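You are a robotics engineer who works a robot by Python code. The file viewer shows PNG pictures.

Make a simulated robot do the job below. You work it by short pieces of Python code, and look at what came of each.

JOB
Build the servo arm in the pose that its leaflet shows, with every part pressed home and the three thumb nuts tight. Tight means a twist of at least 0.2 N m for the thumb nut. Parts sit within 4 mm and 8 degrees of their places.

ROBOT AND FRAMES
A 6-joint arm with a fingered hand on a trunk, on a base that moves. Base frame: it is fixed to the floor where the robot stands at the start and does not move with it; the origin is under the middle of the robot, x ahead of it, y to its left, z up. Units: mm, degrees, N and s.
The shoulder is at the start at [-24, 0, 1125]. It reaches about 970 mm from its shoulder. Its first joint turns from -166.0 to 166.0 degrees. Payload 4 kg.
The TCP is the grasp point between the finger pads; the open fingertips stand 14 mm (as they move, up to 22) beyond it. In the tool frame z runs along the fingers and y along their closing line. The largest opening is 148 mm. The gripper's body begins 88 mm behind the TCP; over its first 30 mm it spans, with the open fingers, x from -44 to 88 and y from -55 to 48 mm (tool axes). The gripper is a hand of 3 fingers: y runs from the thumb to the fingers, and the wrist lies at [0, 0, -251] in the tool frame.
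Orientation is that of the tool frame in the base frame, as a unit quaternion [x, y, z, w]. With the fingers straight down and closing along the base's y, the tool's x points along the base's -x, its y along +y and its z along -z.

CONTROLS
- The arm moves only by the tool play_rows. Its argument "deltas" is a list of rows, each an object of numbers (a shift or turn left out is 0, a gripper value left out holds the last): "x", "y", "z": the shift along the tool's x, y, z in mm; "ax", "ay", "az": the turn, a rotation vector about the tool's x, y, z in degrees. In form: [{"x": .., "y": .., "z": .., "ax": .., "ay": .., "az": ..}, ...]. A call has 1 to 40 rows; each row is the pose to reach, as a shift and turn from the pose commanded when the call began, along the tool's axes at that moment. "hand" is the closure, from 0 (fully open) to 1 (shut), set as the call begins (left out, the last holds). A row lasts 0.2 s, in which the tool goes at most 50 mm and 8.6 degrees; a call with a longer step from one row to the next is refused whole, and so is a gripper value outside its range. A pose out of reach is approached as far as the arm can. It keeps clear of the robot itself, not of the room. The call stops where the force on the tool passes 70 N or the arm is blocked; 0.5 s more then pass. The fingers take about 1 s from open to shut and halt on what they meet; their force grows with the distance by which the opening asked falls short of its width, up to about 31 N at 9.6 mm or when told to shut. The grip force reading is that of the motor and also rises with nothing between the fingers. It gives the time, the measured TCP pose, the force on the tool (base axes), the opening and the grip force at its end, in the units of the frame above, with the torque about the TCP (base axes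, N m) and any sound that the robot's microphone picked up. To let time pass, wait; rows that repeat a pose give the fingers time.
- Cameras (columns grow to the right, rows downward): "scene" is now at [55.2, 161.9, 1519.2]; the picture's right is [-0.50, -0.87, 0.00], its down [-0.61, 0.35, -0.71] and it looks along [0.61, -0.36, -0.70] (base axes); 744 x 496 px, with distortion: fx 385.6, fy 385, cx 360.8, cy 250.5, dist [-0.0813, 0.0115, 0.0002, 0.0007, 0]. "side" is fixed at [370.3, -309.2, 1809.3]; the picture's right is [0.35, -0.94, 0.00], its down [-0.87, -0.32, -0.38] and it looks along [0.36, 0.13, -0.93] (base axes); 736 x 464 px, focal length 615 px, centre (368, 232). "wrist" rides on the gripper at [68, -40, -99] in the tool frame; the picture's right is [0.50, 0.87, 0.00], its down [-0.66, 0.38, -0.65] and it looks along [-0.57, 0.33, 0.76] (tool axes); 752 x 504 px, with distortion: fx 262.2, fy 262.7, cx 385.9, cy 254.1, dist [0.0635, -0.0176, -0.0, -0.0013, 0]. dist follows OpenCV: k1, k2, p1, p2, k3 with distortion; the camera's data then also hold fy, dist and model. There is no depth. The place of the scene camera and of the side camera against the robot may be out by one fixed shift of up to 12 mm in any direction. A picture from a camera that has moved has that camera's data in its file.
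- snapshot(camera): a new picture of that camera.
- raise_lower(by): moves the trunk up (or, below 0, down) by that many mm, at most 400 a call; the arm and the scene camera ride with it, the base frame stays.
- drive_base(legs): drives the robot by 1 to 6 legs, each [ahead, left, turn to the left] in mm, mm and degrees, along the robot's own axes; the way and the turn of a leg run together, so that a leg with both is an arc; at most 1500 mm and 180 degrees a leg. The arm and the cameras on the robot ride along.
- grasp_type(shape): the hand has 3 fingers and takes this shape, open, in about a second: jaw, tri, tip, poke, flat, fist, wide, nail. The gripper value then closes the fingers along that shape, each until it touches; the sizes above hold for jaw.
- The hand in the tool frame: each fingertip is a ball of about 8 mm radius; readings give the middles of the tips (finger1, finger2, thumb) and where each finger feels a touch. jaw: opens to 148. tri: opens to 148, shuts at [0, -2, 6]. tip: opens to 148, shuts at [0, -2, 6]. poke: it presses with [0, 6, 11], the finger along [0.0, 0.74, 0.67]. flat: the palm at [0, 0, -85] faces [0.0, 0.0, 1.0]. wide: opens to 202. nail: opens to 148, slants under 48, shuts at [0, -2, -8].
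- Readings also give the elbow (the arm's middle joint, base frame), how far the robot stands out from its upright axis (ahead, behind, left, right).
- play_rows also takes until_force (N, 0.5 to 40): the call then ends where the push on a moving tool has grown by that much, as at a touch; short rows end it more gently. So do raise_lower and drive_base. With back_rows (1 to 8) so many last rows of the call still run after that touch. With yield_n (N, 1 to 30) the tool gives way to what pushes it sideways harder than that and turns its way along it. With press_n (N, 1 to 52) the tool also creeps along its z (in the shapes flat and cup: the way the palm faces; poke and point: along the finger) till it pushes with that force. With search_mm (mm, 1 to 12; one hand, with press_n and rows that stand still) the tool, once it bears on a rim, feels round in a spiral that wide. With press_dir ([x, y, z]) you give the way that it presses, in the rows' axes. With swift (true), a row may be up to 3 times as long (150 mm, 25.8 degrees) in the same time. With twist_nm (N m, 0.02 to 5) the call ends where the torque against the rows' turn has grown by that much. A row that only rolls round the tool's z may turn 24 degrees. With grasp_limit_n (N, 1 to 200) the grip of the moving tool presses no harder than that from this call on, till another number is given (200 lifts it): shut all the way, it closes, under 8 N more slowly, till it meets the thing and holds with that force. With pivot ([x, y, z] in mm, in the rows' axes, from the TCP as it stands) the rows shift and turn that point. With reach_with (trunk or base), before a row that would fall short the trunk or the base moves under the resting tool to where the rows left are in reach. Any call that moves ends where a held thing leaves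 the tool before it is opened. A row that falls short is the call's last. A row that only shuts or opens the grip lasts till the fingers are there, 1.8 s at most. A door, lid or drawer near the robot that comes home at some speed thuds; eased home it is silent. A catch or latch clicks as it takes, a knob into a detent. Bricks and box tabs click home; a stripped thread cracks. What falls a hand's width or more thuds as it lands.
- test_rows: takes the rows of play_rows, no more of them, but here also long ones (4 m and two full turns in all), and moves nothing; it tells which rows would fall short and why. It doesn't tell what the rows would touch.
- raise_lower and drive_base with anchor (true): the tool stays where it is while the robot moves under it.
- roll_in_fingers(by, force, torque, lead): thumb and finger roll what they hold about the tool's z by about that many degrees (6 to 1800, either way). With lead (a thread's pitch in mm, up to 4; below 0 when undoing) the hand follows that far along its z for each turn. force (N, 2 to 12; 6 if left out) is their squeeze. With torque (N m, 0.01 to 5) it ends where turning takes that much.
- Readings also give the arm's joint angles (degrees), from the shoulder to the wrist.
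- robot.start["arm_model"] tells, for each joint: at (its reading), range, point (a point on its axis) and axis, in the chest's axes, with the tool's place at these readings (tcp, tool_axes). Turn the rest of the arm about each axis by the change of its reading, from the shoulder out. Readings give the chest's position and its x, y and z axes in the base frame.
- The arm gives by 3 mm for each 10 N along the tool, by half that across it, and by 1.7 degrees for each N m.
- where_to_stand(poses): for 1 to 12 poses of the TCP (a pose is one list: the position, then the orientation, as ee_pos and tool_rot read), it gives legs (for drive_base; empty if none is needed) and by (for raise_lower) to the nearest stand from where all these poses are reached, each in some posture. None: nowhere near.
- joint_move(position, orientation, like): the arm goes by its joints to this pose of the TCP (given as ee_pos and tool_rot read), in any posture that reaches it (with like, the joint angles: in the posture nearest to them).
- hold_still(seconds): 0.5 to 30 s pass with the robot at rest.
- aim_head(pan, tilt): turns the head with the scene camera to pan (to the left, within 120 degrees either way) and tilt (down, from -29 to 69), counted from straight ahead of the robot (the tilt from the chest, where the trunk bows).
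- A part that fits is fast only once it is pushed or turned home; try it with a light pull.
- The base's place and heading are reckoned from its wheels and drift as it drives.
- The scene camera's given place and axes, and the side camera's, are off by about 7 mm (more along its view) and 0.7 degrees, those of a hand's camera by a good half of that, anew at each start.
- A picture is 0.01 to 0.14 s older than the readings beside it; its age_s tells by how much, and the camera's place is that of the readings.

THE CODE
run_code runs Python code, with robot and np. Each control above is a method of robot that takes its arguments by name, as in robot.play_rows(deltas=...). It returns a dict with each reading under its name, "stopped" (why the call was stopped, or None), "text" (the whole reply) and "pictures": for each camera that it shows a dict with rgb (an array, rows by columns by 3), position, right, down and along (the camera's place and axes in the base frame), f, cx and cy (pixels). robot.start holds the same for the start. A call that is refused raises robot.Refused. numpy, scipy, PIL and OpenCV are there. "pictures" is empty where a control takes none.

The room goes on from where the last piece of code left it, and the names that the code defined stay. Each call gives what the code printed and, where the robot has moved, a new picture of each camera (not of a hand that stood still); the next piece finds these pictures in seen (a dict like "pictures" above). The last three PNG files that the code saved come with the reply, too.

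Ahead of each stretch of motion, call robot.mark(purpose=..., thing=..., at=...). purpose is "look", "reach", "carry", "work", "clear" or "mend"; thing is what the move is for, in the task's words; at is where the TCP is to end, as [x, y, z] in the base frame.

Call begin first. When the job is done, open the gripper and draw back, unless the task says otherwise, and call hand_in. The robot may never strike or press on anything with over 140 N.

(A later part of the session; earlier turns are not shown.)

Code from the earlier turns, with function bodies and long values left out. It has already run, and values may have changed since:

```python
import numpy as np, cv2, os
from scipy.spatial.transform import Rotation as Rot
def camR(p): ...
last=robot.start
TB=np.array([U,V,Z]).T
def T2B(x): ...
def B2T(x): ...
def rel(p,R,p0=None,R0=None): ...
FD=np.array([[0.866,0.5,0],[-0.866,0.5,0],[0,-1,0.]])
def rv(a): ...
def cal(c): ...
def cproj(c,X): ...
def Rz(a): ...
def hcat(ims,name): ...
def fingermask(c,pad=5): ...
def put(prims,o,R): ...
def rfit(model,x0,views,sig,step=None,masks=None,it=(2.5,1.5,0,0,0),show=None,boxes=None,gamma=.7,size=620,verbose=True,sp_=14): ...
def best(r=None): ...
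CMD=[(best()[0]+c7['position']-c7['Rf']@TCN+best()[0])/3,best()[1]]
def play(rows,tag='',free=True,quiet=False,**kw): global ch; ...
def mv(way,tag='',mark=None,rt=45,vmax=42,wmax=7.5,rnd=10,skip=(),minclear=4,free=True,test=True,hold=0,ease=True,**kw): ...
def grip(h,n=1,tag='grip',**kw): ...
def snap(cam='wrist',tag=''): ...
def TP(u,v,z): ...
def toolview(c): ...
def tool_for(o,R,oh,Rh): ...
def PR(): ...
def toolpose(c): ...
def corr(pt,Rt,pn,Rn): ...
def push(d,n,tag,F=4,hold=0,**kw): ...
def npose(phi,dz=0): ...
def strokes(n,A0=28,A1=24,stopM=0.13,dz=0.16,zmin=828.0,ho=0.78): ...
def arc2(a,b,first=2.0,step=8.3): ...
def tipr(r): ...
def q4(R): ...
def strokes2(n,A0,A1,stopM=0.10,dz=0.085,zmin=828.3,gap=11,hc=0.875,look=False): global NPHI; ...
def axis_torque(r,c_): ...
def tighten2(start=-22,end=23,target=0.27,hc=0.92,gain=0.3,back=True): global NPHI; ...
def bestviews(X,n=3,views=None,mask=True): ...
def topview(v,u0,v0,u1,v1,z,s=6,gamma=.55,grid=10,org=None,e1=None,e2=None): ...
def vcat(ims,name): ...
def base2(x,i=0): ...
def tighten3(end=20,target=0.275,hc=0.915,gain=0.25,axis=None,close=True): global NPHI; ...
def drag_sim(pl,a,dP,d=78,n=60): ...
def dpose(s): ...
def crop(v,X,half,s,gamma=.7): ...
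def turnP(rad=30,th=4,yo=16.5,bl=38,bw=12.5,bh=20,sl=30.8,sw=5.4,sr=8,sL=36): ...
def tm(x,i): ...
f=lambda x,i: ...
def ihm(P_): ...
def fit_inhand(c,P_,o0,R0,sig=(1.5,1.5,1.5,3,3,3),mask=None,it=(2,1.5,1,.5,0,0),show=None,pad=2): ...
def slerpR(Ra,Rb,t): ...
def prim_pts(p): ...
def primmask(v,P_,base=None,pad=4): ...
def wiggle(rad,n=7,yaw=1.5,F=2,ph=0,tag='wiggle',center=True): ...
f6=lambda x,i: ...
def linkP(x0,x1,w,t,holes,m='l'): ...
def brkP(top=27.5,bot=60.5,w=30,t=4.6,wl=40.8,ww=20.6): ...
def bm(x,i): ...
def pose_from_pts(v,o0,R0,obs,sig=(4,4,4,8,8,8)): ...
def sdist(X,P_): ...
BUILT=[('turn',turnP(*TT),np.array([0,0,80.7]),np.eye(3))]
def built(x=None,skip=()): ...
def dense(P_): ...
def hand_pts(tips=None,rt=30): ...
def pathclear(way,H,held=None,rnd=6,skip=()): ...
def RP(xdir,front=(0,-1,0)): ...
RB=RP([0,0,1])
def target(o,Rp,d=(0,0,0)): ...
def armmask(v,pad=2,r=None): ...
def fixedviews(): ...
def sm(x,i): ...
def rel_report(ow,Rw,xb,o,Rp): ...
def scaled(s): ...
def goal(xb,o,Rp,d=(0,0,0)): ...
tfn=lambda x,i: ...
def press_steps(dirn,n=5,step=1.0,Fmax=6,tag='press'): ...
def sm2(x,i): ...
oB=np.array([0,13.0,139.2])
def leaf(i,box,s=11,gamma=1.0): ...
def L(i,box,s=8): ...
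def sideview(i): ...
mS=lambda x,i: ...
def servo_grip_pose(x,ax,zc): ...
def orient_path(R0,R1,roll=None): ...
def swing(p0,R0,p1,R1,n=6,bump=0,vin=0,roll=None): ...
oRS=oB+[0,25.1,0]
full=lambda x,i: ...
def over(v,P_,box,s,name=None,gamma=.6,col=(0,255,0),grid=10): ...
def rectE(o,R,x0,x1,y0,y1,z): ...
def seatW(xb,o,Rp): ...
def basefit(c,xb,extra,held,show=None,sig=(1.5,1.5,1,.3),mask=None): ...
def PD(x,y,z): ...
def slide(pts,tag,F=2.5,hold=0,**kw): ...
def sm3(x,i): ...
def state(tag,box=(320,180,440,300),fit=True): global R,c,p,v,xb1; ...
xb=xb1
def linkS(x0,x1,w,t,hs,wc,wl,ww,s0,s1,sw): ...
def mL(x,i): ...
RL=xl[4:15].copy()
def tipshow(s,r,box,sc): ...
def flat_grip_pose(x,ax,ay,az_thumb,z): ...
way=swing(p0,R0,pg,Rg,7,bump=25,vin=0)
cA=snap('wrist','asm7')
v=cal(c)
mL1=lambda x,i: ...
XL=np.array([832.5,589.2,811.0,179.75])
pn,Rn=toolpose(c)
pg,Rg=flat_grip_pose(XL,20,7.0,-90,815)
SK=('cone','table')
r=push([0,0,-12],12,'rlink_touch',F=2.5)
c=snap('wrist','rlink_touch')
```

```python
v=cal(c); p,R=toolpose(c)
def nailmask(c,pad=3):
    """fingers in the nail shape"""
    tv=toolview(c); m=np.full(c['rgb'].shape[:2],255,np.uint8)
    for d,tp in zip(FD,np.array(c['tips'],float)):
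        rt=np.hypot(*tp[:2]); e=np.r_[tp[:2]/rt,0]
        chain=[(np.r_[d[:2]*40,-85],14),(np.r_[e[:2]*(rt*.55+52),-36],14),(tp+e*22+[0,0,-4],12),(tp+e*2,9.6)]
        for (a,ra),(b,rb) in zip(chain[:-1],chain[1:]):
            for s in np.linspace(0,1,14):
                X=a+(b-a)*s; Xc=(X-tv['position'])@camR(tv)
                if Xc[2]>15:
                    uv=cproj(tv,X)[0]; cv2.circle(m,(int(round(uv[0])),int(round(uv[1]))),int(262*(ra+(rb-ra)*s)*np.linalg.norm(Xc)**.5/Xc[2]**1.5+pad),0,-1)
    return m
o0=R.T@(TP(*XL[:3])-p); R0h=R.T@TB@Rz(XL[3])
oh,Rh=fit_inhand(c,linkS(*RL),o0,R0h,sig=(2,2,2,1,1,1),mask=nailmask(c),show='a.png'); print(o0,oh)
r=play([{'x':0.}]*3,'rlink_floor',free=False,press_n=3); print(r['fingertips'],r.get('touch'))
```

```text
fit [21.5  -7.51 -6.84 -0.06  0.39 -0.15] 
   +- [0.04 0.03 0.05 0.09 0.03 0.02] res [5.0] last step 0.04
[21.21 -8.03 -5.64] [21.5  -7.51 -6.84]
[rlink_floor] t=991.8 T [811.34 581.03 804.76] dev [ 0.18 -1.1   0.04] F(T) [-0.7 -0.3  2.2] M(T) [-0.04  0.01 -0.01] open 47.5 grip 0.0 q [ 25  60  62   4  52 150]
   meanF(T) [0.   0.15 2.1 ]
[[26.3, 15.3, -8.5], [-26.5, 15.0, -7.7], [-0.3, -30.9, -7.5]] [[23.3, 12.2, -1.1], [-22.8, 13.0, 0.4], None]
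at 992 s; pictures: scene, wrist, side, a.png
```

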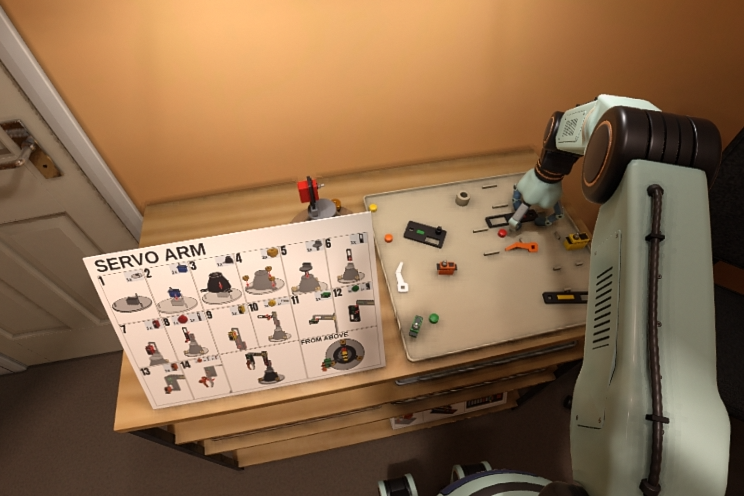

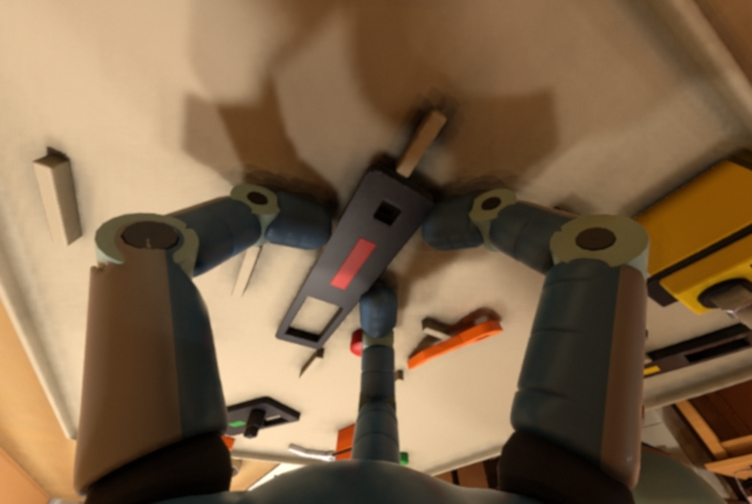

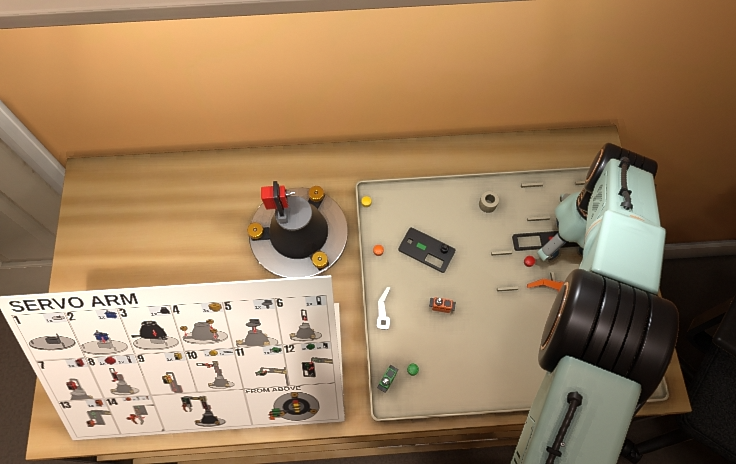

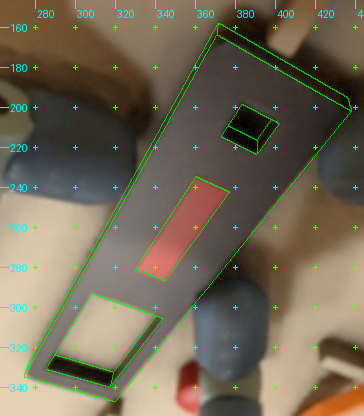

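```python
r=grip(.79,3,grasp_limit_n=6,press_n=3)
c=snap('wrist','rlink_grip')
oh,Rh=fit_inhand(c,linkS(*RL),oh,Rh,sig=(2,2,2,3,2,2),mask=nailmask(c),show='b.png'); print(oh,Rot.from_matrix(Rh@R0h.T).as_rotvec(degrees=True))
tipshow(c,r,(280,150,480,330),5).save('a.png')
```

```text
[grip] t=992.9 T [811.44 581.52 803.34] dev [ 0.1   0.52 -0.79] F(T) [-0.1  0.4  2.7] M(T) [ 0.05  0.03 -0.01] open 38.9 grip 6.0 q [ 25  60  62   4  51 150]
   meanF(T) [-0.21  0.16  2.77]
   tips [[21.0, 13.9, -9.4], [-21.2, 14.1, -10.5], [0.0, -28.0, -9.0]] touch [[19.9, 8.3, -3.8], [-20.2, 7.3, -4.1], [-0.4, -22.8, -6.3]]
fit [20.88 -7.66 -8.11 -0.4  -0.29  0.  ] 
   +- [0.04 0.03 0.04 0.1  0.03 0.03] res [5.3] last step 0.11
[20.88 -7.66 -8.11] [-0.46  0.1  -0.15]
at 993 s; pictures: scene, wrist, side, b.png, a.png
```

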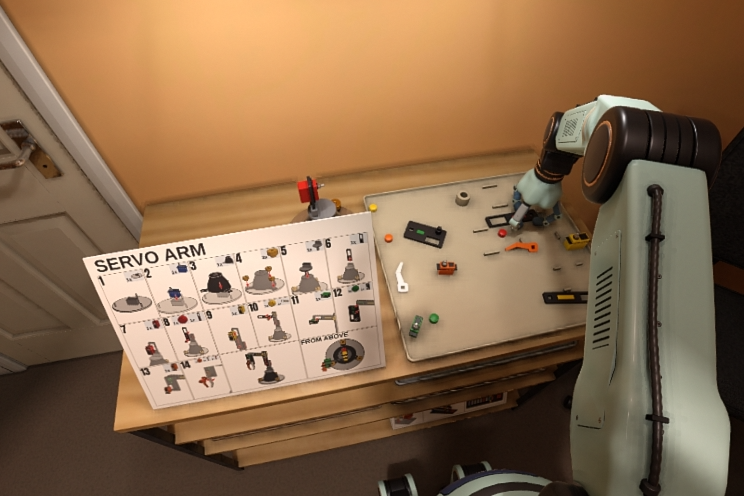

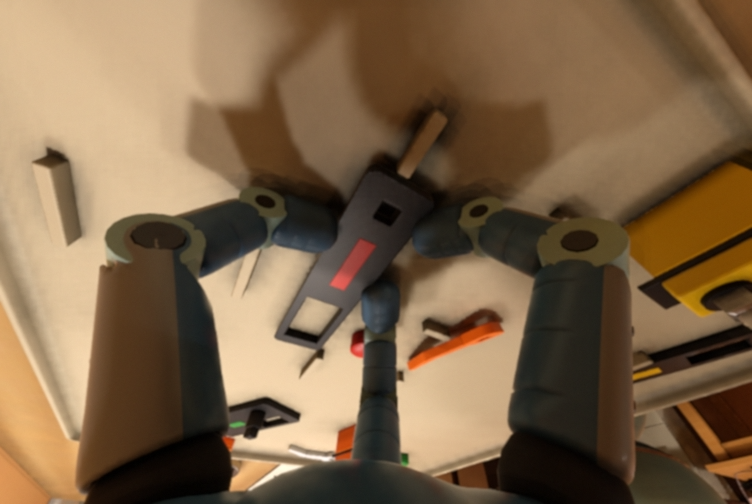

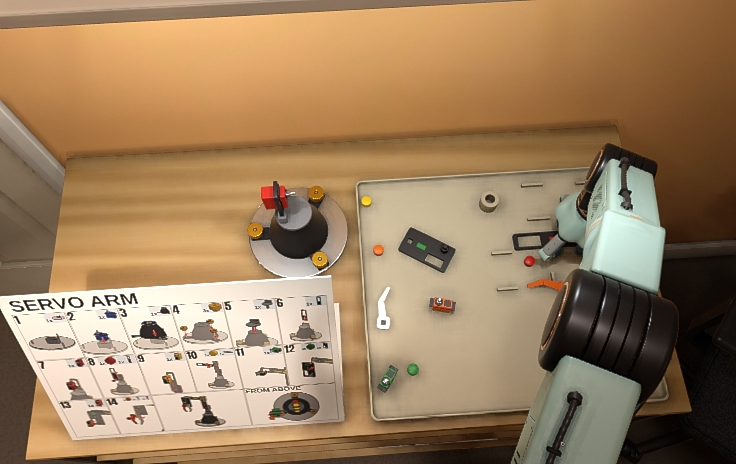

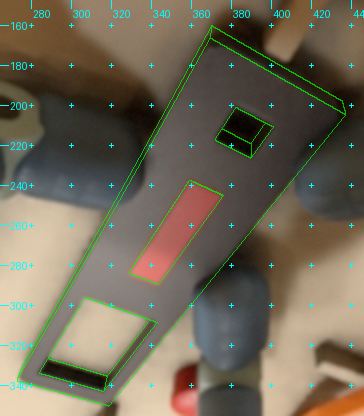

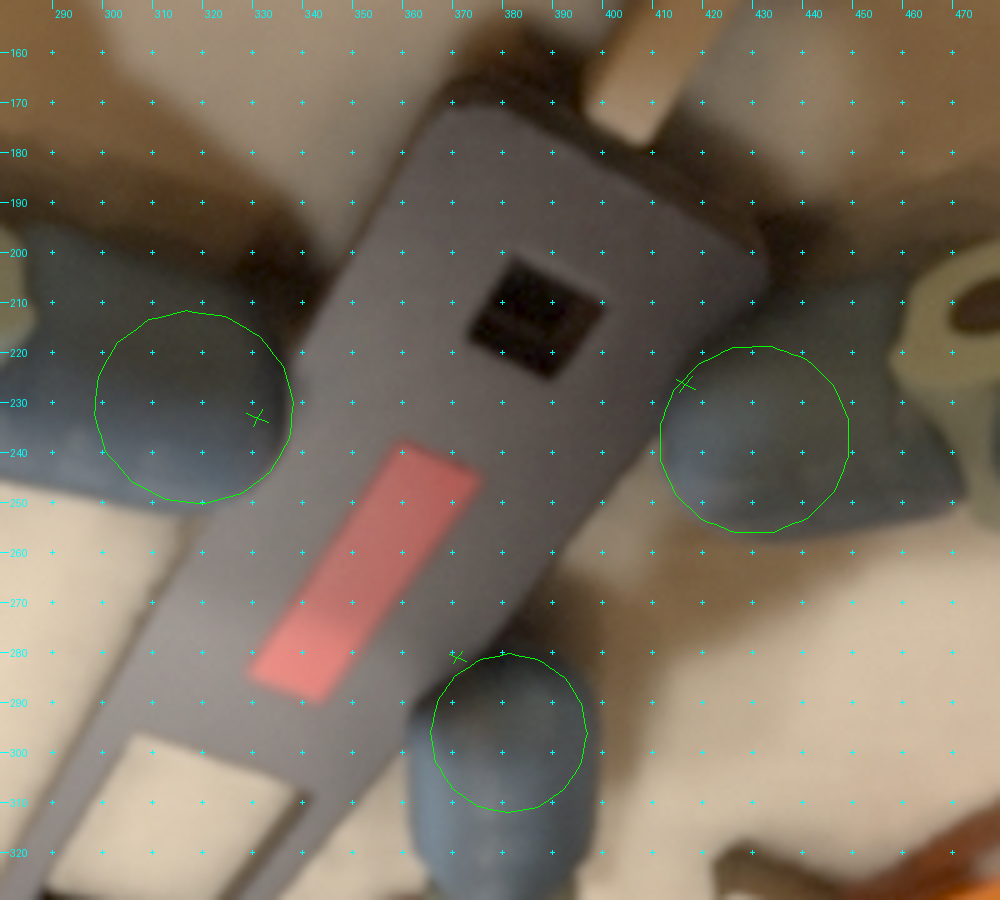

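```python
oRL=np.array([0,13+25.1-38.58-5.6,139.2+9.93])   # link's front face at its hole, in the plate frame
print(oRL)
robot.mark(purpose='carry',thing='red-stripe link',at=[float(x) for x in goal(xb,oRL,RB)[0]])
r=push([0,0,40],5,'rlink_lift',F=0); print(r['fingertips'],r.get('touch'))
c=snap('wrist','rlink_lift')
oh,Rh=fit_inhand(c,linkS(*RL),oh,Rh,sig=(2,2,2,3,2,2),mask=nailmask(c),show='b.png'); print(oh,Rot.from_matrix(Rh@R0h.T).as_rotvec(degrees=True))
```

```text
[  0.    -6.08 149.13]
[rlink_lift] t=994.4 T [810.78 581.27 843.  ] dev [-0.69 -0.22  0.49] F(T) [ 0.3 -0.1  0.3] M(T) [0.02 0.   0.02] open 35.9 grip 6.1 q [ 25  56  63   4  54 150]
[[19.9, 14.8, -8.9], [-19.8, 13.1, -9.2], [0.6, -27.5, -8.0]] [[20.1, 8.1, -4.2], [-17.6, 6.8, -1.4], [0.3, -23.2, -4.2]]
fit [20.21 -7.38 -6.38  0.42 -0.17  1.22] 
   +- [0.07 0.05 0.09 0.21 0.06 0.05] res [14.4] last step 0.3
[20.21 -7.38 -6.38] [-0.04 -0.07  1.07]
at 994 s; pictures: scene, wrist, side, b.png
```

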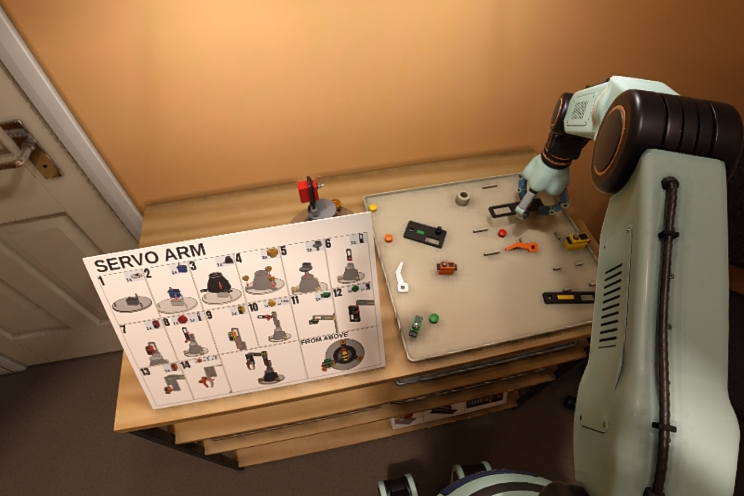

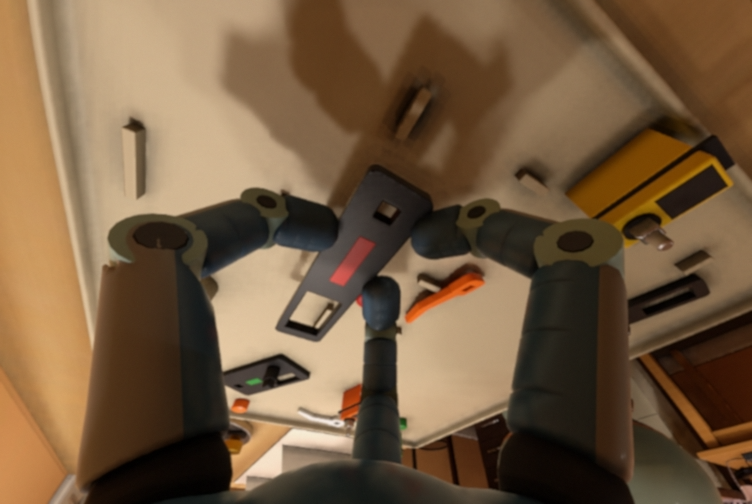

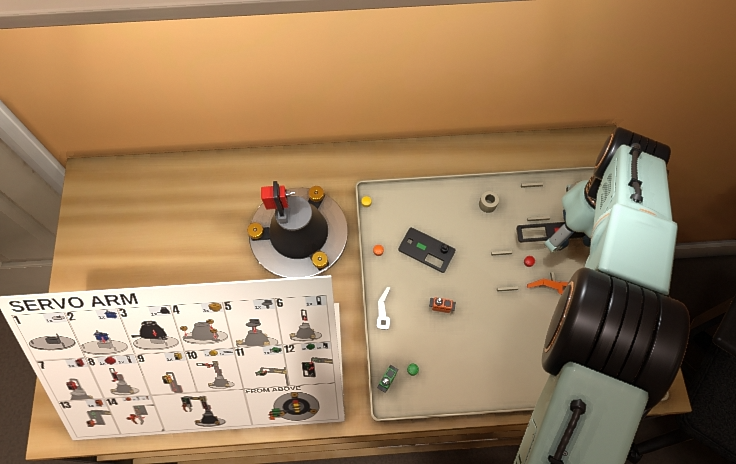

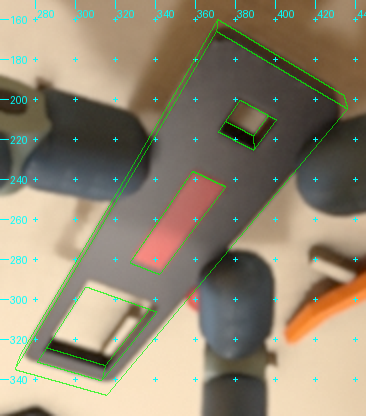

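```python
oh,Rh=fit_inhand(c,linkS(*RL),oh,rv([0,-2,0])@Rh,sig=(2,2,2,4,4,2),mask=nailmask(c),it=(3,2.5,2,1.5,1,.5,0,0),show='b.png'); print(oh,Rot.from_matrix(Rh@R0h.T).as_rotvec(degrees=True))
print('link top z at finger 2:',(oh+Rh@[40,15,0]).round(1),' finger 1:',(oh+Rh@[0,15,0]).round(1),' thumb:',(oh+Rh@[20,-15,0]).round(1))
c2=snap('wrist','rlink_lift2'); print(np.abs(c2['rgb'].astype(int)-c['rgb']).mean())
tipshow(c,r,(260,150,480,350),5).save('a.png')
```

```text
fit [19.9  -7.39 -6.31 -1.22  4.15 -0.47] 
   +- [0.04 0.03 0.05 0.1  0.03 0.02] res [7.4] last step 0.13
[19.9  -7.39 -6.31] [-1.24  2.09  0.62]
link top z at finger 2: [-20.3   7.   -5.1]  finger 1: [19.7  7.6 -6.6]  thumb: [  0.1 -22.7  -5.2]
6.712162628053585
at 994 s; pictures: b.png, a.png
```

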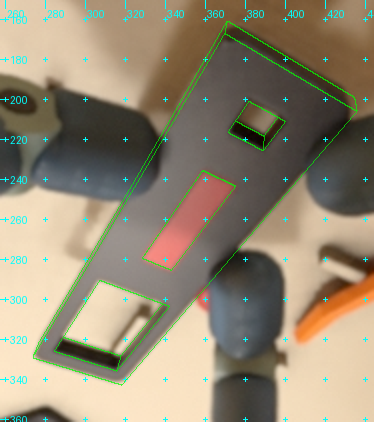

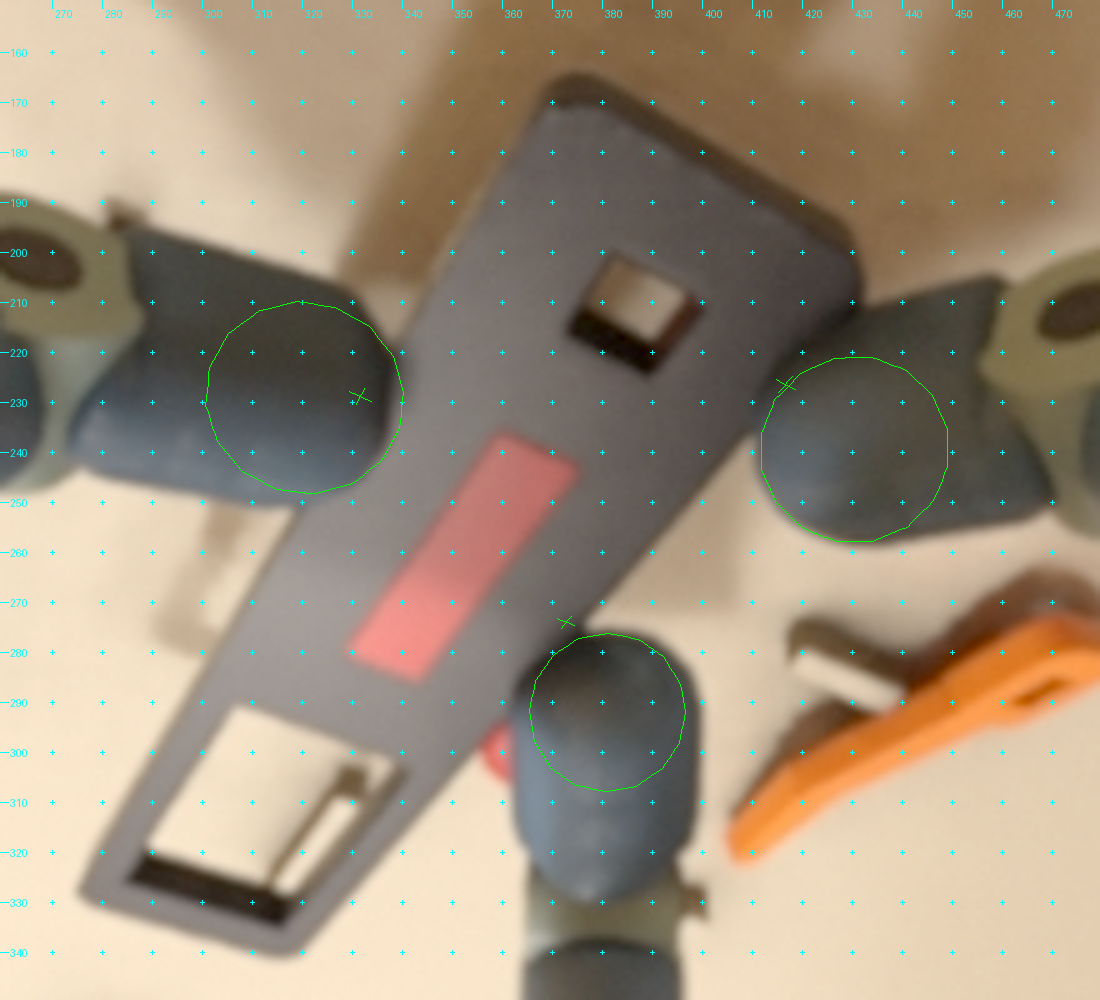

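```python
p1,R1=goal(xb,oRL,RB,(0,-58,0)); p2,R2=goal(xb,oRL,RB,(0,-30,0))
p0,R0=CMD
way=swing(p0,R0,p1,R1,7,bump=25,vin=0)+[(p2,R2)]
HELD=put(linkS(*RL),oh,Rh)
qs=pathclear(way,hand_pts(last['fingertips']),HELD,rnd=10); print(np.round(qs)[::4])
r=mv(way,'rlink_carry',rt=26,vmax=32,wmax=6,hold=1,skip=SK); print(r['fingertips'],r.get('touch'))
c=snap('wrist','rlink_carry')
oh,Rh=fit_inhand(c,linkS(*RL),oh,Rh,sig=(2,2,2,4,4,2),mask=nailmask(c),it=(3,2.5,2,1.5,1,.5,0,0),show='b.png'); print(oh,Rot.from_matrix(Rh@R0h.T).as_rotvec(degrees=True))
```

```text
tilt 92 roll 0
hand [332, 316, 299, 282, 266, 251, 235, 220, 206, 194, 181, 170, 154, 134, 115, 98, 82, 69, 57, 34, 25]
floor [847, 855, 862, 869, 876, 883, 890, 897, 903, 910, 914, 918, 921, 923, 916, 908, 900, 892, 885, 881, 881]
part [279, 259, 240, 224, 210, 199, 192, 187, 176, 160, 144, 130, 119, 112, 103, 93, 81, 69, 55, 31, 21]
part low [848, 854, 861, 867, 873, 880, 886, 892, 898, 903, 909, 914, 919, 924, 929, 933, 936, 940, 944, 946, 946]
rows 21 ikerr 0.0 maxdq 4.9 qend [  8.  66.   0.  63.  85.  99. 132.] {'leaflet': (130, 12, 20), 'table': (32, 8, 0), 'wall': (137, 21, 20)}
[[ 25.  55.   0.  64.   6.  56. 148.]
 [ 22.  52.   0.  65.  21.  65. 144.]
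 [ 20.  51.   0.  67.  36.  73. 140.]
 [ 17.  53.   0.  67.  52.  82. 137.]
 [ 13.  60.   0.  65.  72.  93. 134.]
 [  8.  66.   0.  63.  85.  99. 132.]]
[rlink_carry] t=998.4 T [376.03 632.29 978.34] dev [-1.65  0.99 -1.15] F(T) [-0.4 -0.3 -0.3] M(T) [-0.01 -0.04  0.  ] open 36.0 grip 5.6 q [  8  66  63  84  99 132]
[[21.4, 13.4, -9.0], [-20.9, 14.1, -8.7], [0.6, -27.5, -8.0]] [[18.9, 7.1, -2.6], [-19.1, 5.5, -0.6], [2.7, -23.6, -1.6]]
fit [20.95 -9.07 -8.11 -1.56  0.79 -0.24] 
   +- [0.06 0.04 0.07 0.15 0.04 0.04] res [8.7] last step 0.19
[20.95 -9.07 -8.11] [-2.8   2.89  0.36]
at 998 s; pictures: scene, wrist, side, b.png
```

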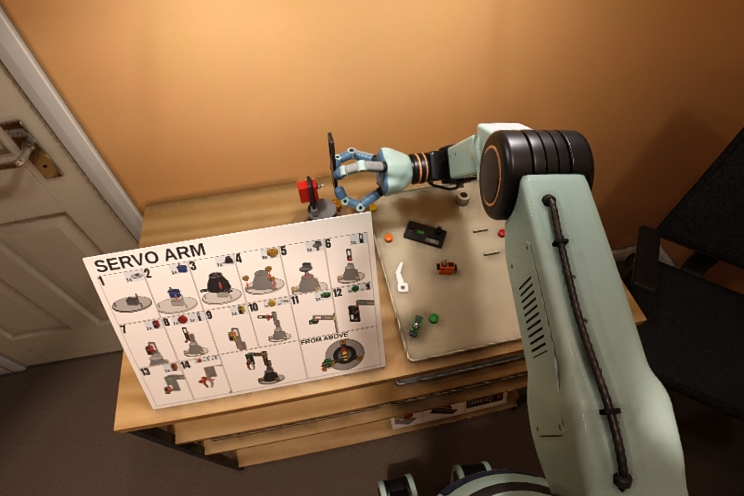

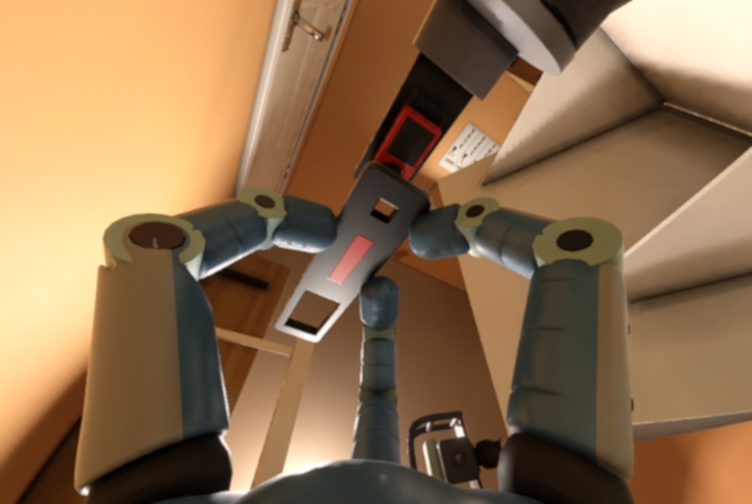

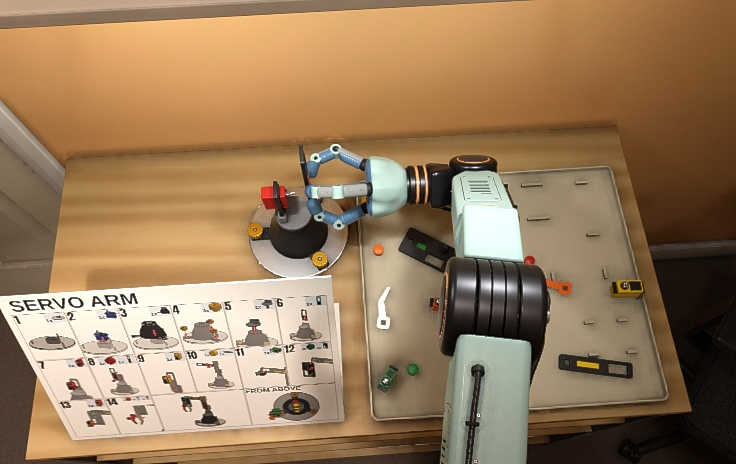

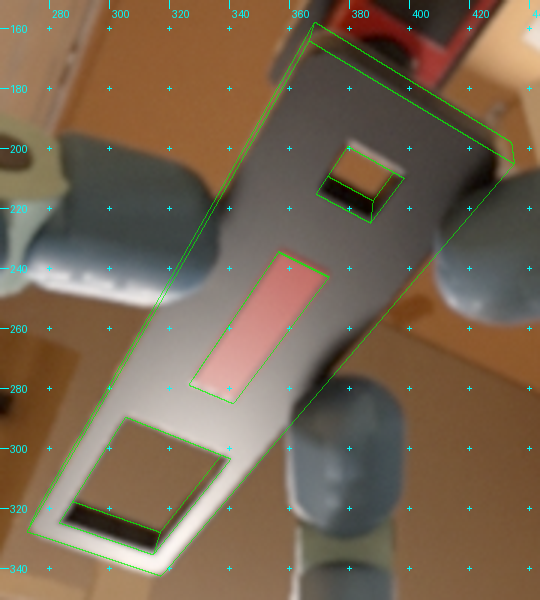

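```python
v=cal(c); p,R=toolpose(c)
PIV=np.array([0,16,90.])     # the bracket rocks about its slot
def leanT(x):
    """x: plate u,v,z,yaw, then the lean (rotation vector, plate axes) -> origin and axes of the upper build's frame"""
    Rb=TB@Rz(x[3]); Rl=rv(x[4:7]); return T2B(x[:3])+Rb@(PIV-Rl@PIV),Rb@Rl
def asm(x,i=0,low=True,only=None):
    o,R_=leanT(x); ob=T2B(x[:3]); Rb=TB@Rz(x[3]); P_=base2(x[:4]) if low else []
    for n,pr,oo,RR in BUILT:
        if only and n not in only: continue
        P_=P_+(put(pr,ob+Rb@oo,Rb@RR) if n=='turn' else put(pr,o+R_@oo,R_@RR))
    return P_
def goalA(x,o,Rp,d=(0,0,0)):
    oo,R_=leanT(x); return tool_for(oo+R_@(np.array(o)+d),R_@Rp,oh,Rh)
def relA(x,o,Rp,p,R):
    oo,R_=leanT(x); e=R_.T@(p+R@oh-oo)-o; a=Rot.from_matrix(R_.T@R@Rh@Rp.T).as_rotvec(degrees=True); print('part minus seat (XYZ)',e.round(2),'turn',a.round(1)); return e,a
mkA=fingermask(cA,3)
xa=rfit(asm,np.r_[xb,0,0,0],[cal(cA)],[1.5,1.5,1,.3,1.5,1.5,1],step=[.25]*3+[.3]*4,masks=[mkA],it=(1.5,1,.5,0,0),show='c.png',size=700)
HELD=put(linkS(*RL),oh,Rh)
mk=primmask(v,put(HELD,p,R),nailmask(c),pad=2)
xa2=rfit(asm,xa,[v],[1,1.5,1.5,.3,.3,.3,.3],step=[.25]*3+[.3]*4,masks=[mk],it=(2,1.5,1,.5,0,0),show='b.png',size=700,boxes=[(340,0,620,220)])
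relA(xa2,oRL,RB,p,R)
sv,cv_=fixedviews()
def edges(P_):
    E=[]
    for q in P_:
        if q['t']=='b':
            lo,hi=q['lo'],q['hi']; E+=[rectE(q['o'],q['R'],lo[0],hi[0],lo[1],hi[1],z) for z in (lo[2],hi[2])]
    return E
ol,Rl=p+R@oh,R@Rh; oo,R_=leanT(xa2)
E=[rectE(ol,Rl,RL[0],RL[1],-RL[2]/2,RL[2]/2,z) for z in (0,-RL[3])]+[rectE(oo+R_@oB,R_@RB,-57.8,27.46,-14.6,14.6,z) for z in (0,-5.94)]
hcat([over(w,E,np.r_[cproj(w,p)[0]-[45,55],cproj(w,p)[0]+[15,30]],11) for w in (sv,cv_)],'a.png')
```

```text
fit [346.46 637.95 809.78  90.45  -0.66   0.6   -0.72] 
   +- [0.05 0.03 0.04 0.06 0.07 0.07 0.11] res [10.1] last step 0.07
fit [346.33 638.57 810.14  90.58  -0.56  -0.27  -0.68] 
   +- [0.05 0.03 0.01 0.08 0.11 0.05 0.12] res [6.5] last step 0.02
part minus seat (XYZ) [  3.6  -32.08  -2.39] turn [-0.6 -0.1  2.1]
at 998 s; pictures: c.png, b.png, a.png
```

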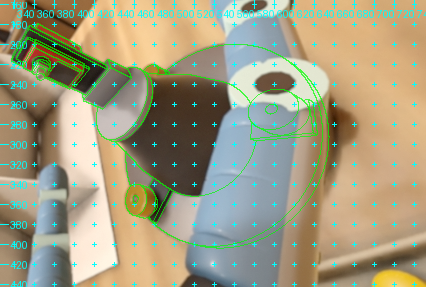

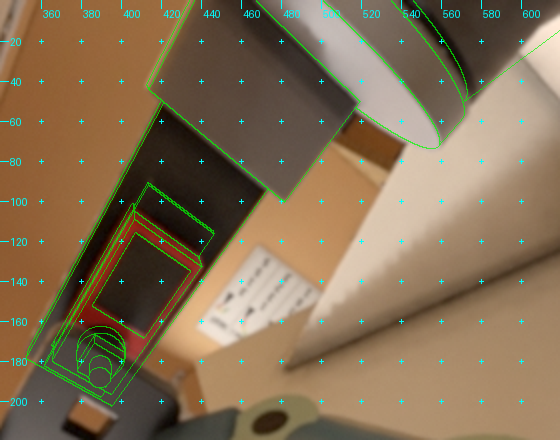

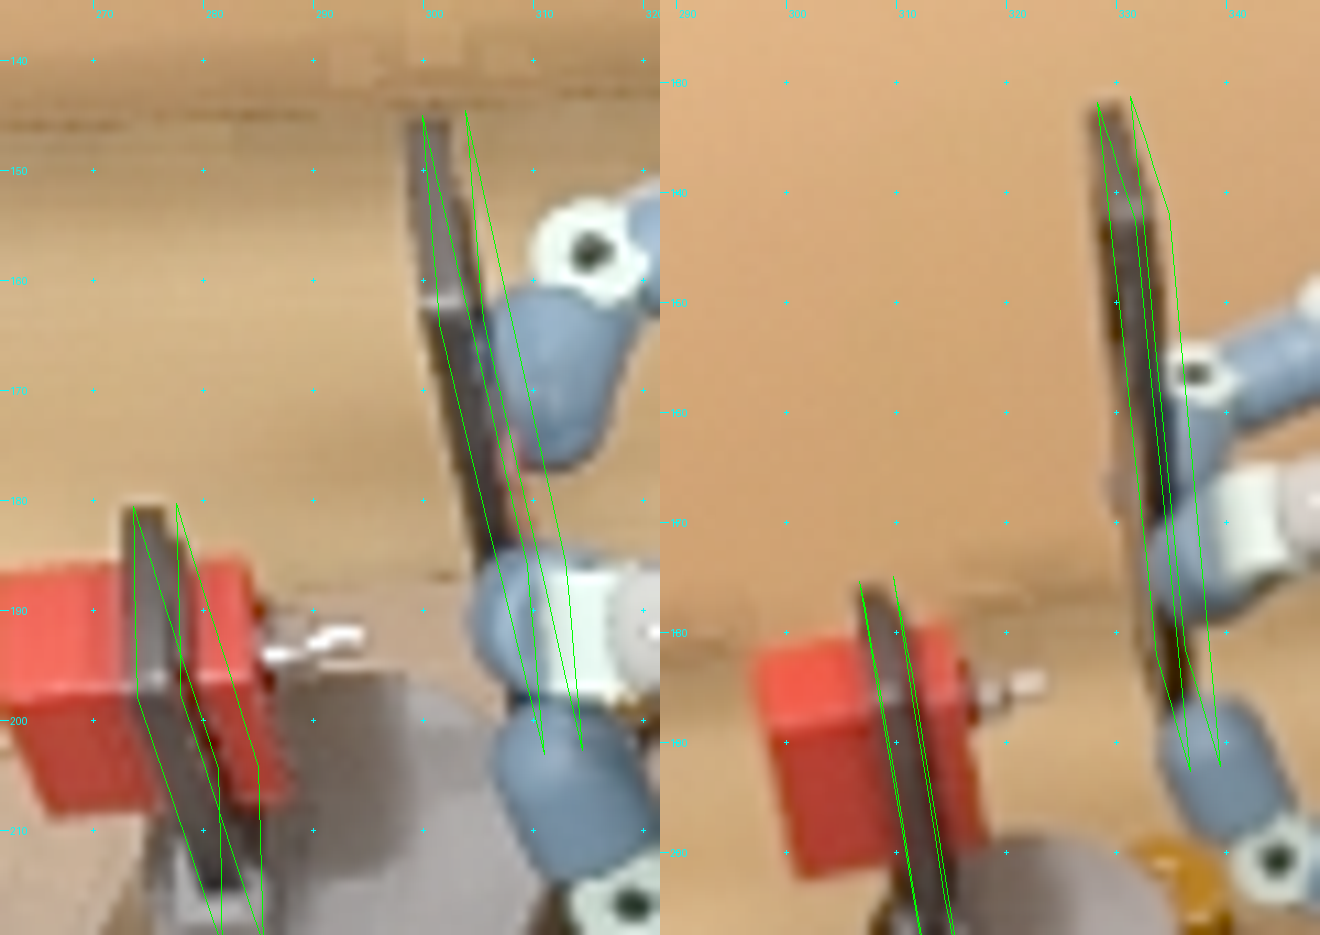

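```python
def jointfit(c,part,oh0,Rh0,xa0,mask,sigh=(1.5,1.5,1.5,2,2,2),siga=(.7,1,1,.2,.5,.5,.5),it=(1.5,1,.7,.5,0,0),show='a.png',box=None,size=520,sh0=(0,0,0,0)):
    v=cal(c); p,R=toolpose(c); sv,cv_=fixedviews(); views=[v,sv,cv_]
    def f(x,i):
        P_=asm(x[6:13],low=(i==0))
        if part is not None: P_=P_+put(part,p+R@x[:3],R@rv(x[3:6])@Rh0)
        if i: w=views[i]; P_=put(P_,w['right']*x[11+2*i]+w['down']*x[12+2*i],np.eye(3))
        return P_
    x0=np.r_[oh0,0,0,0,xa0,sh0]
    if part is None: sigh=(0,)*6
    ms=[mask,armmask(sv,1),armmask(cv_,1)]
    bx=[]
    for i,w in enumerate(views):
        X=np.concatenate([prim_pts(q) for q in f(x0,1)]); Xc=(X-w['position'])@camR(w); X=X[(Xc[:,2]>15)&(np.hypot(Xc[:,0],Xc[:,1])<1.8*Xc[:,2])]; uv=cproj(w,X); H_,W_=w['rgb'].shape[:2]
        bx.append((max(int(uv[:,0].min())-10,0),max(int(uv[:,1].min())-10,0),min(int(uv[:,0].max())+10,W_),min(int(uv[:,1].max())+10,H_)))
    if box: bx[0]=box
    x=rfit(f,x0,views,list(sigh)+list(siga)+[3]*4,step=[.25]*3+[.5]*3+[.25]*3+[.3]*4+[.4]*4,masks=ms,it=it,show=show,boxes=bx,size=size)
    return x[:3],rv(x[3:6])@Rh0,x[6:13],x[13:]
o1,R1,xa3,SH=jointfit(c,linkS(*RL),oh+[-.7,.5,1.5],Rh,xa2,nailmask(c),sh0=(-1.5,0,0,0),size=640)
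print(o1,Rot.from_matrix(R1@R0h.T).as_rotvec(degrees=True))
```

```text
fit [ 20.78  -8.77  -6.95   0.34  -0.52   0.11 346.41 638.67 810.14  90.8   -0.29  -0.22  -0.36  -1.74   0.32  -1.93   0.69] 
   +- [0.04 0.04 0.05 0.12 0.03 0.03 0.06 0.03 0.01 0.08 0.1  0.05 0.13 0.12 0.15 0.14 0.23] res [7.8, 17.0, 20.7] last step 0.07
[20.78 -8.77 -6.95] [-2.46  2.36  0.47]
at 998 s; pictures: a.png
```

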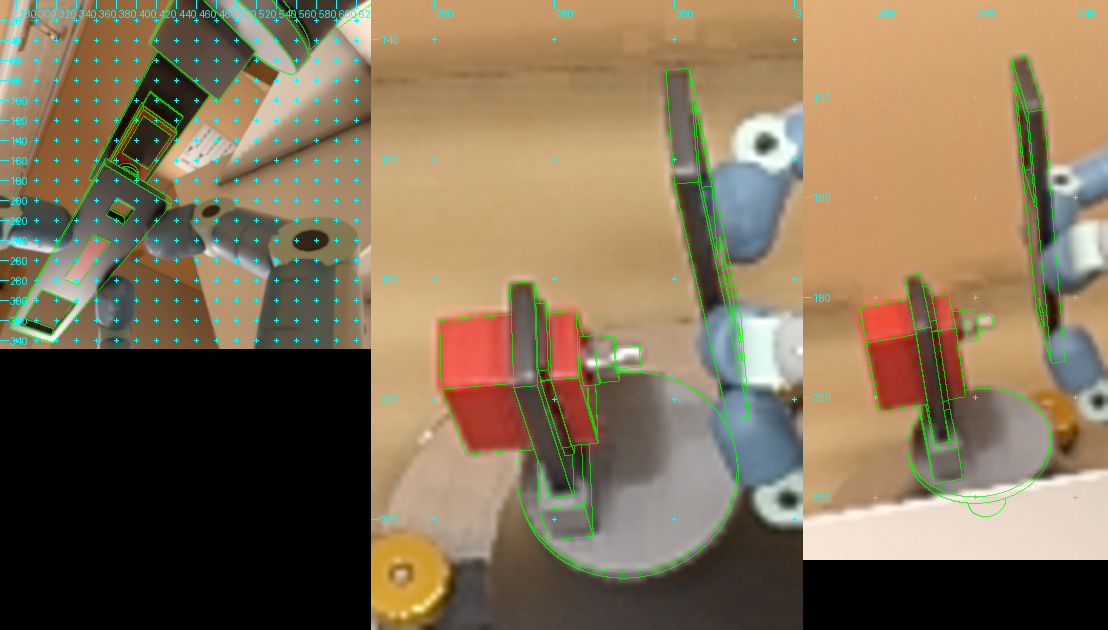

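```python
oh,Rh,xa=o1,R1,xa3; xb=xa[:4].copy()
pn,Rn=toolpose(c); relA(xa,oRL,RB,pn,Rn)
way=[corr(*goalA(xa,oRL,RB,(0,d,0)),pn,Rn) for d in (-24,-18,-14,-12,-10,-8,-6.5,-6)]
r=play([rel(*w,*CMD) for w in way]+[rel(*way[-1],*CMD)],'rlink_pin',free=False,until_force=2.2); print(r['fingertips'],r.get('touch'))
c=snap('wrist','rlink_pin'); v=cal(c); p,R=toolpose(c)
o1,R1,xa3,SH=jointfit(c,linkS(*RL),oh,Rh,xa,nailmask(c),sh0=SH,size=640,show='b.png')
oh,Rh,xa=o1,R1,xa3; relA(xa,oRL,RB,p,R)
def hubshow(c,xa,o_sq,Rp,sq,hs,t,box,s=14,name='a.png',pin=(2.66,6.13)):
    v=cal(c); p,R=toolpose(c); oo,R_=leanT(xa); os_,Rs_=oo+R_@o_sq,R_@Rp; ol,Rl=p+R@oh,R@Rh
    E=[rectE(ol,Rl,-hs/2,hs/2,-hs/2,hs/2,z) for z in (0,-t)]; im=over(v,E,box,s,gamma=.5)
    E2=[rectE(os_,Rs_,-sq/2,sq/2,-sq/2,sq/2,0)]+[[os_+Rs_@[pin[0]*np.cos(a),pin[0]*np.sin(a),z] for a in np.linspace(0,2*np.pi,17)] for z in (0,pin[1])]
    hcat([im,over(v,E2,box,s,gamma=.5,col=(255,0,255)),over(v,[],box,s,gamma=.5)],name)
hubshow(c,xa,oRS+[0,-43.3,9.93],RB,8.59,8.6,5.45,(364,190,408,234),13)
```

```text
part minus seat (XYZ) [  2.72 -30.6   -1.92] turn [-0.3 -0.1  1.3]
[rlink_pin] t=1000.5 T [352.23 629.7  979.14] dev [-0.3   0.85 -1.83] F(T) [-0.5 -0.9 -0.5] M(T) [-0.01  0.03 -0.02] open 35.9 grip 6.5 q [  6  64  68  87  97 130]
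[[21.4, 13.4, -9.0], [-20.9, 14.1, -8.7], [0.6, -27.5, -8.0]] [[18.2, 7.4, -1.7], [-18.9, 6.4, -1.3], [2.7, -24.3, -2.1]]
fit [ 21.01  -8.95  -7.57  -0.05  -0.14  -0.05 347.52 639.13 810.52  90.46  -0.32   0.01  -0.11  -2.47   1.17  -2.46   1.49] 
   +- [0.06 0.04 0.06 0.12 0.03 0.03 0.04 0.03 0.02 0.07 0.07 0.04 0.1  0.12 0.17 0.15 0.27] res [8.8, 17.4, 23.1] last step 0.16
part minus seat (XYZ) [-0.04 -6.2  -1.63] turn [ 0.4  0.1 -0. ]
at 1001 s; pictures: scene, wrist, side, b.png, a.png
```

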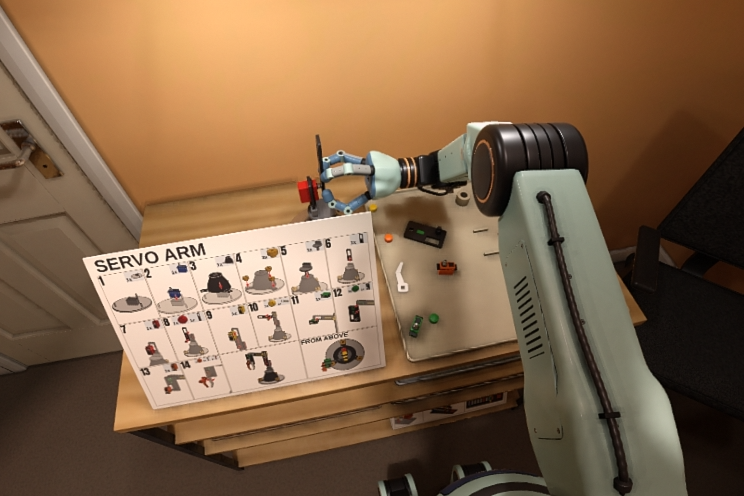

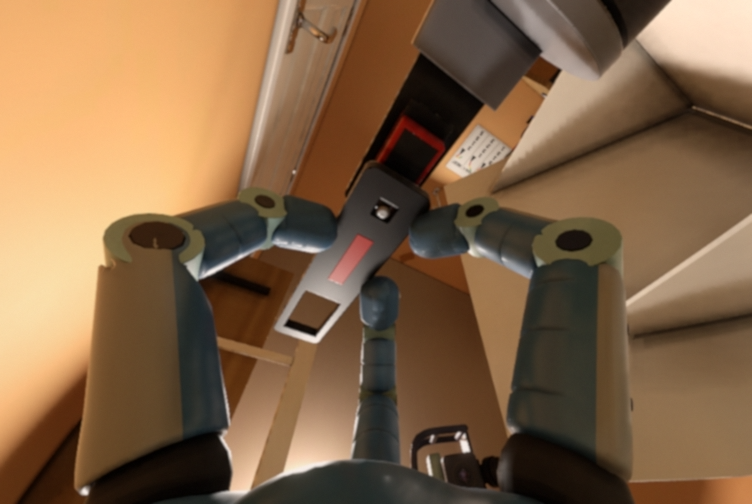

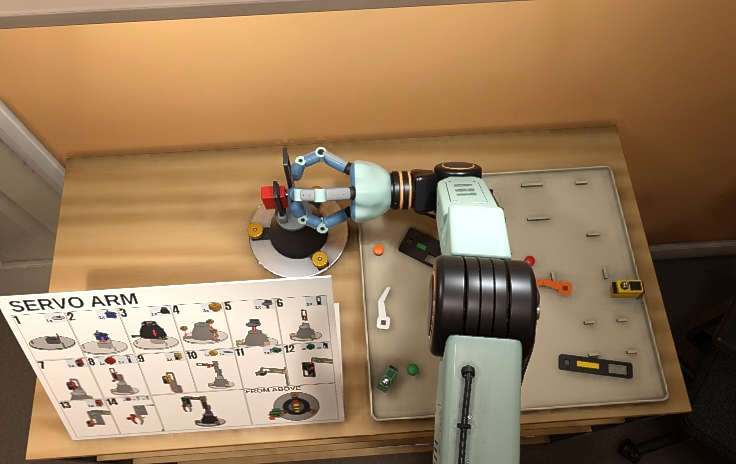

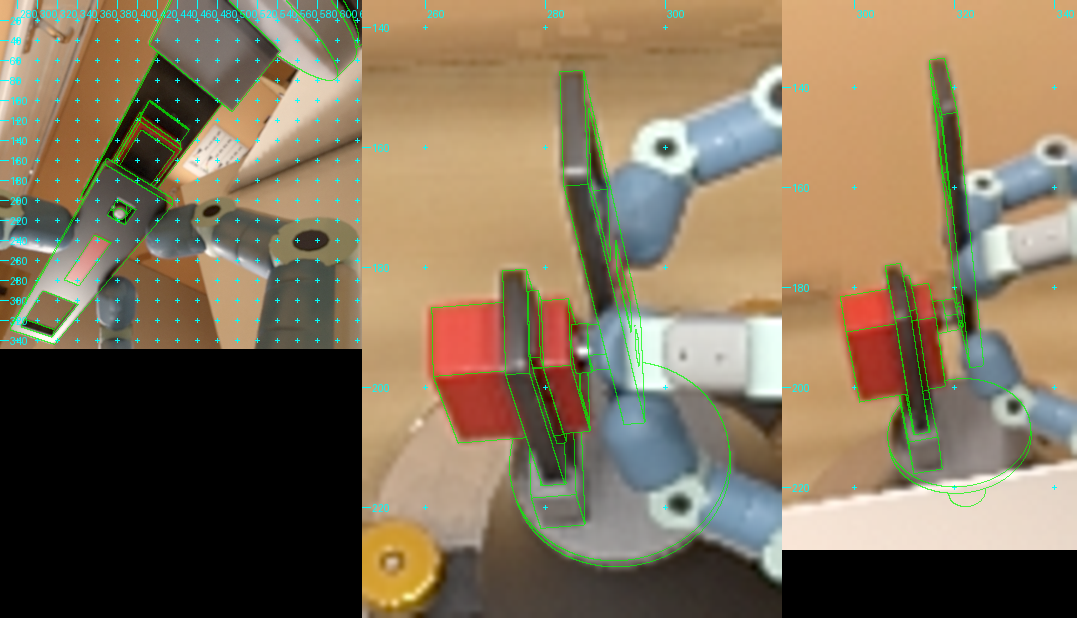

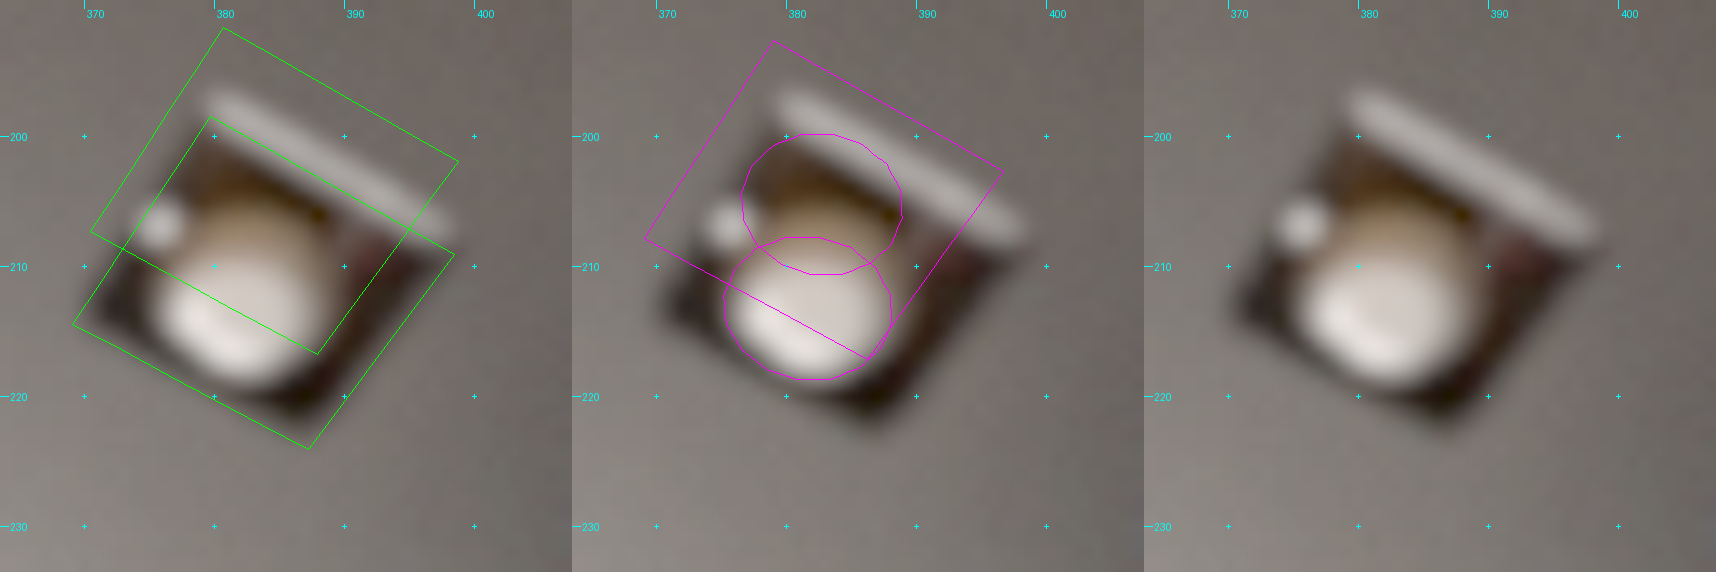

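```python
xb=xa[:4].copy()
r=slide([(0,.3,1.0),(0,.5,1.4)],'rlink_adj',F=0)
def look(tag,part,o,Rp,maskf=None,sigh=(.7,.7,.7,1,1,1),show='b.png'):
    global c,v,p,R,oh,Rh,xa,SH,xb
    c=snap('wrist',tag); v=cal(c); p,R=toolpose(c)
    oh,Rh,xa,SH=jointfit(c,part,oh,Rh,xa,(maskf or nailmask)(c),sh0=SH,size=640,show=show,sigh=sigh); xb=xa[:4].copy()
    return relA(xa,o,Rp,p,R)
e,a=look('rlink_adj',linkS(*RL),oRL,RB,show=None)
hubshow(c,xa,oRS+[0,-43.3,9.93],RB,8.59,8.6,5.45,(364,190,408,234),13)
```

```text
[rlink_adj] t=1001.2 T [350.98 629.97 980.63] dev [-1.04  1.13 -1.75] F(T) [-1.   0.5 -0.5] M(T) [0.01 0.03 0.02] open 35.9 grip 6.0 q [  6  64  68  87  97 130]
   went (plate XYZ) [0.3 1.2 1.5]
fit [ 21.21  -9.    -7.83  -0.29   0.08   0.02 347.25 638.78 810.4   90.66  -0.59  -0.01  -0.27  -2.18   0.66  -2.18   0.98] 
   +- [0.05 0.04 0.06 0.12 0.03 0.03 0.04 0.03 0.01 0.07 0.06 0.04 0.11 0.11 0.16 0.15 0.25] res [9.2, 16.0, 23.1] last step 0.06
part minus seat (XYZ) [ 0.15 -5.55 -0.54] turn [0.7 0.1 0.2]
at 1001 s; pictures: scene, wrist, side, a.png
```

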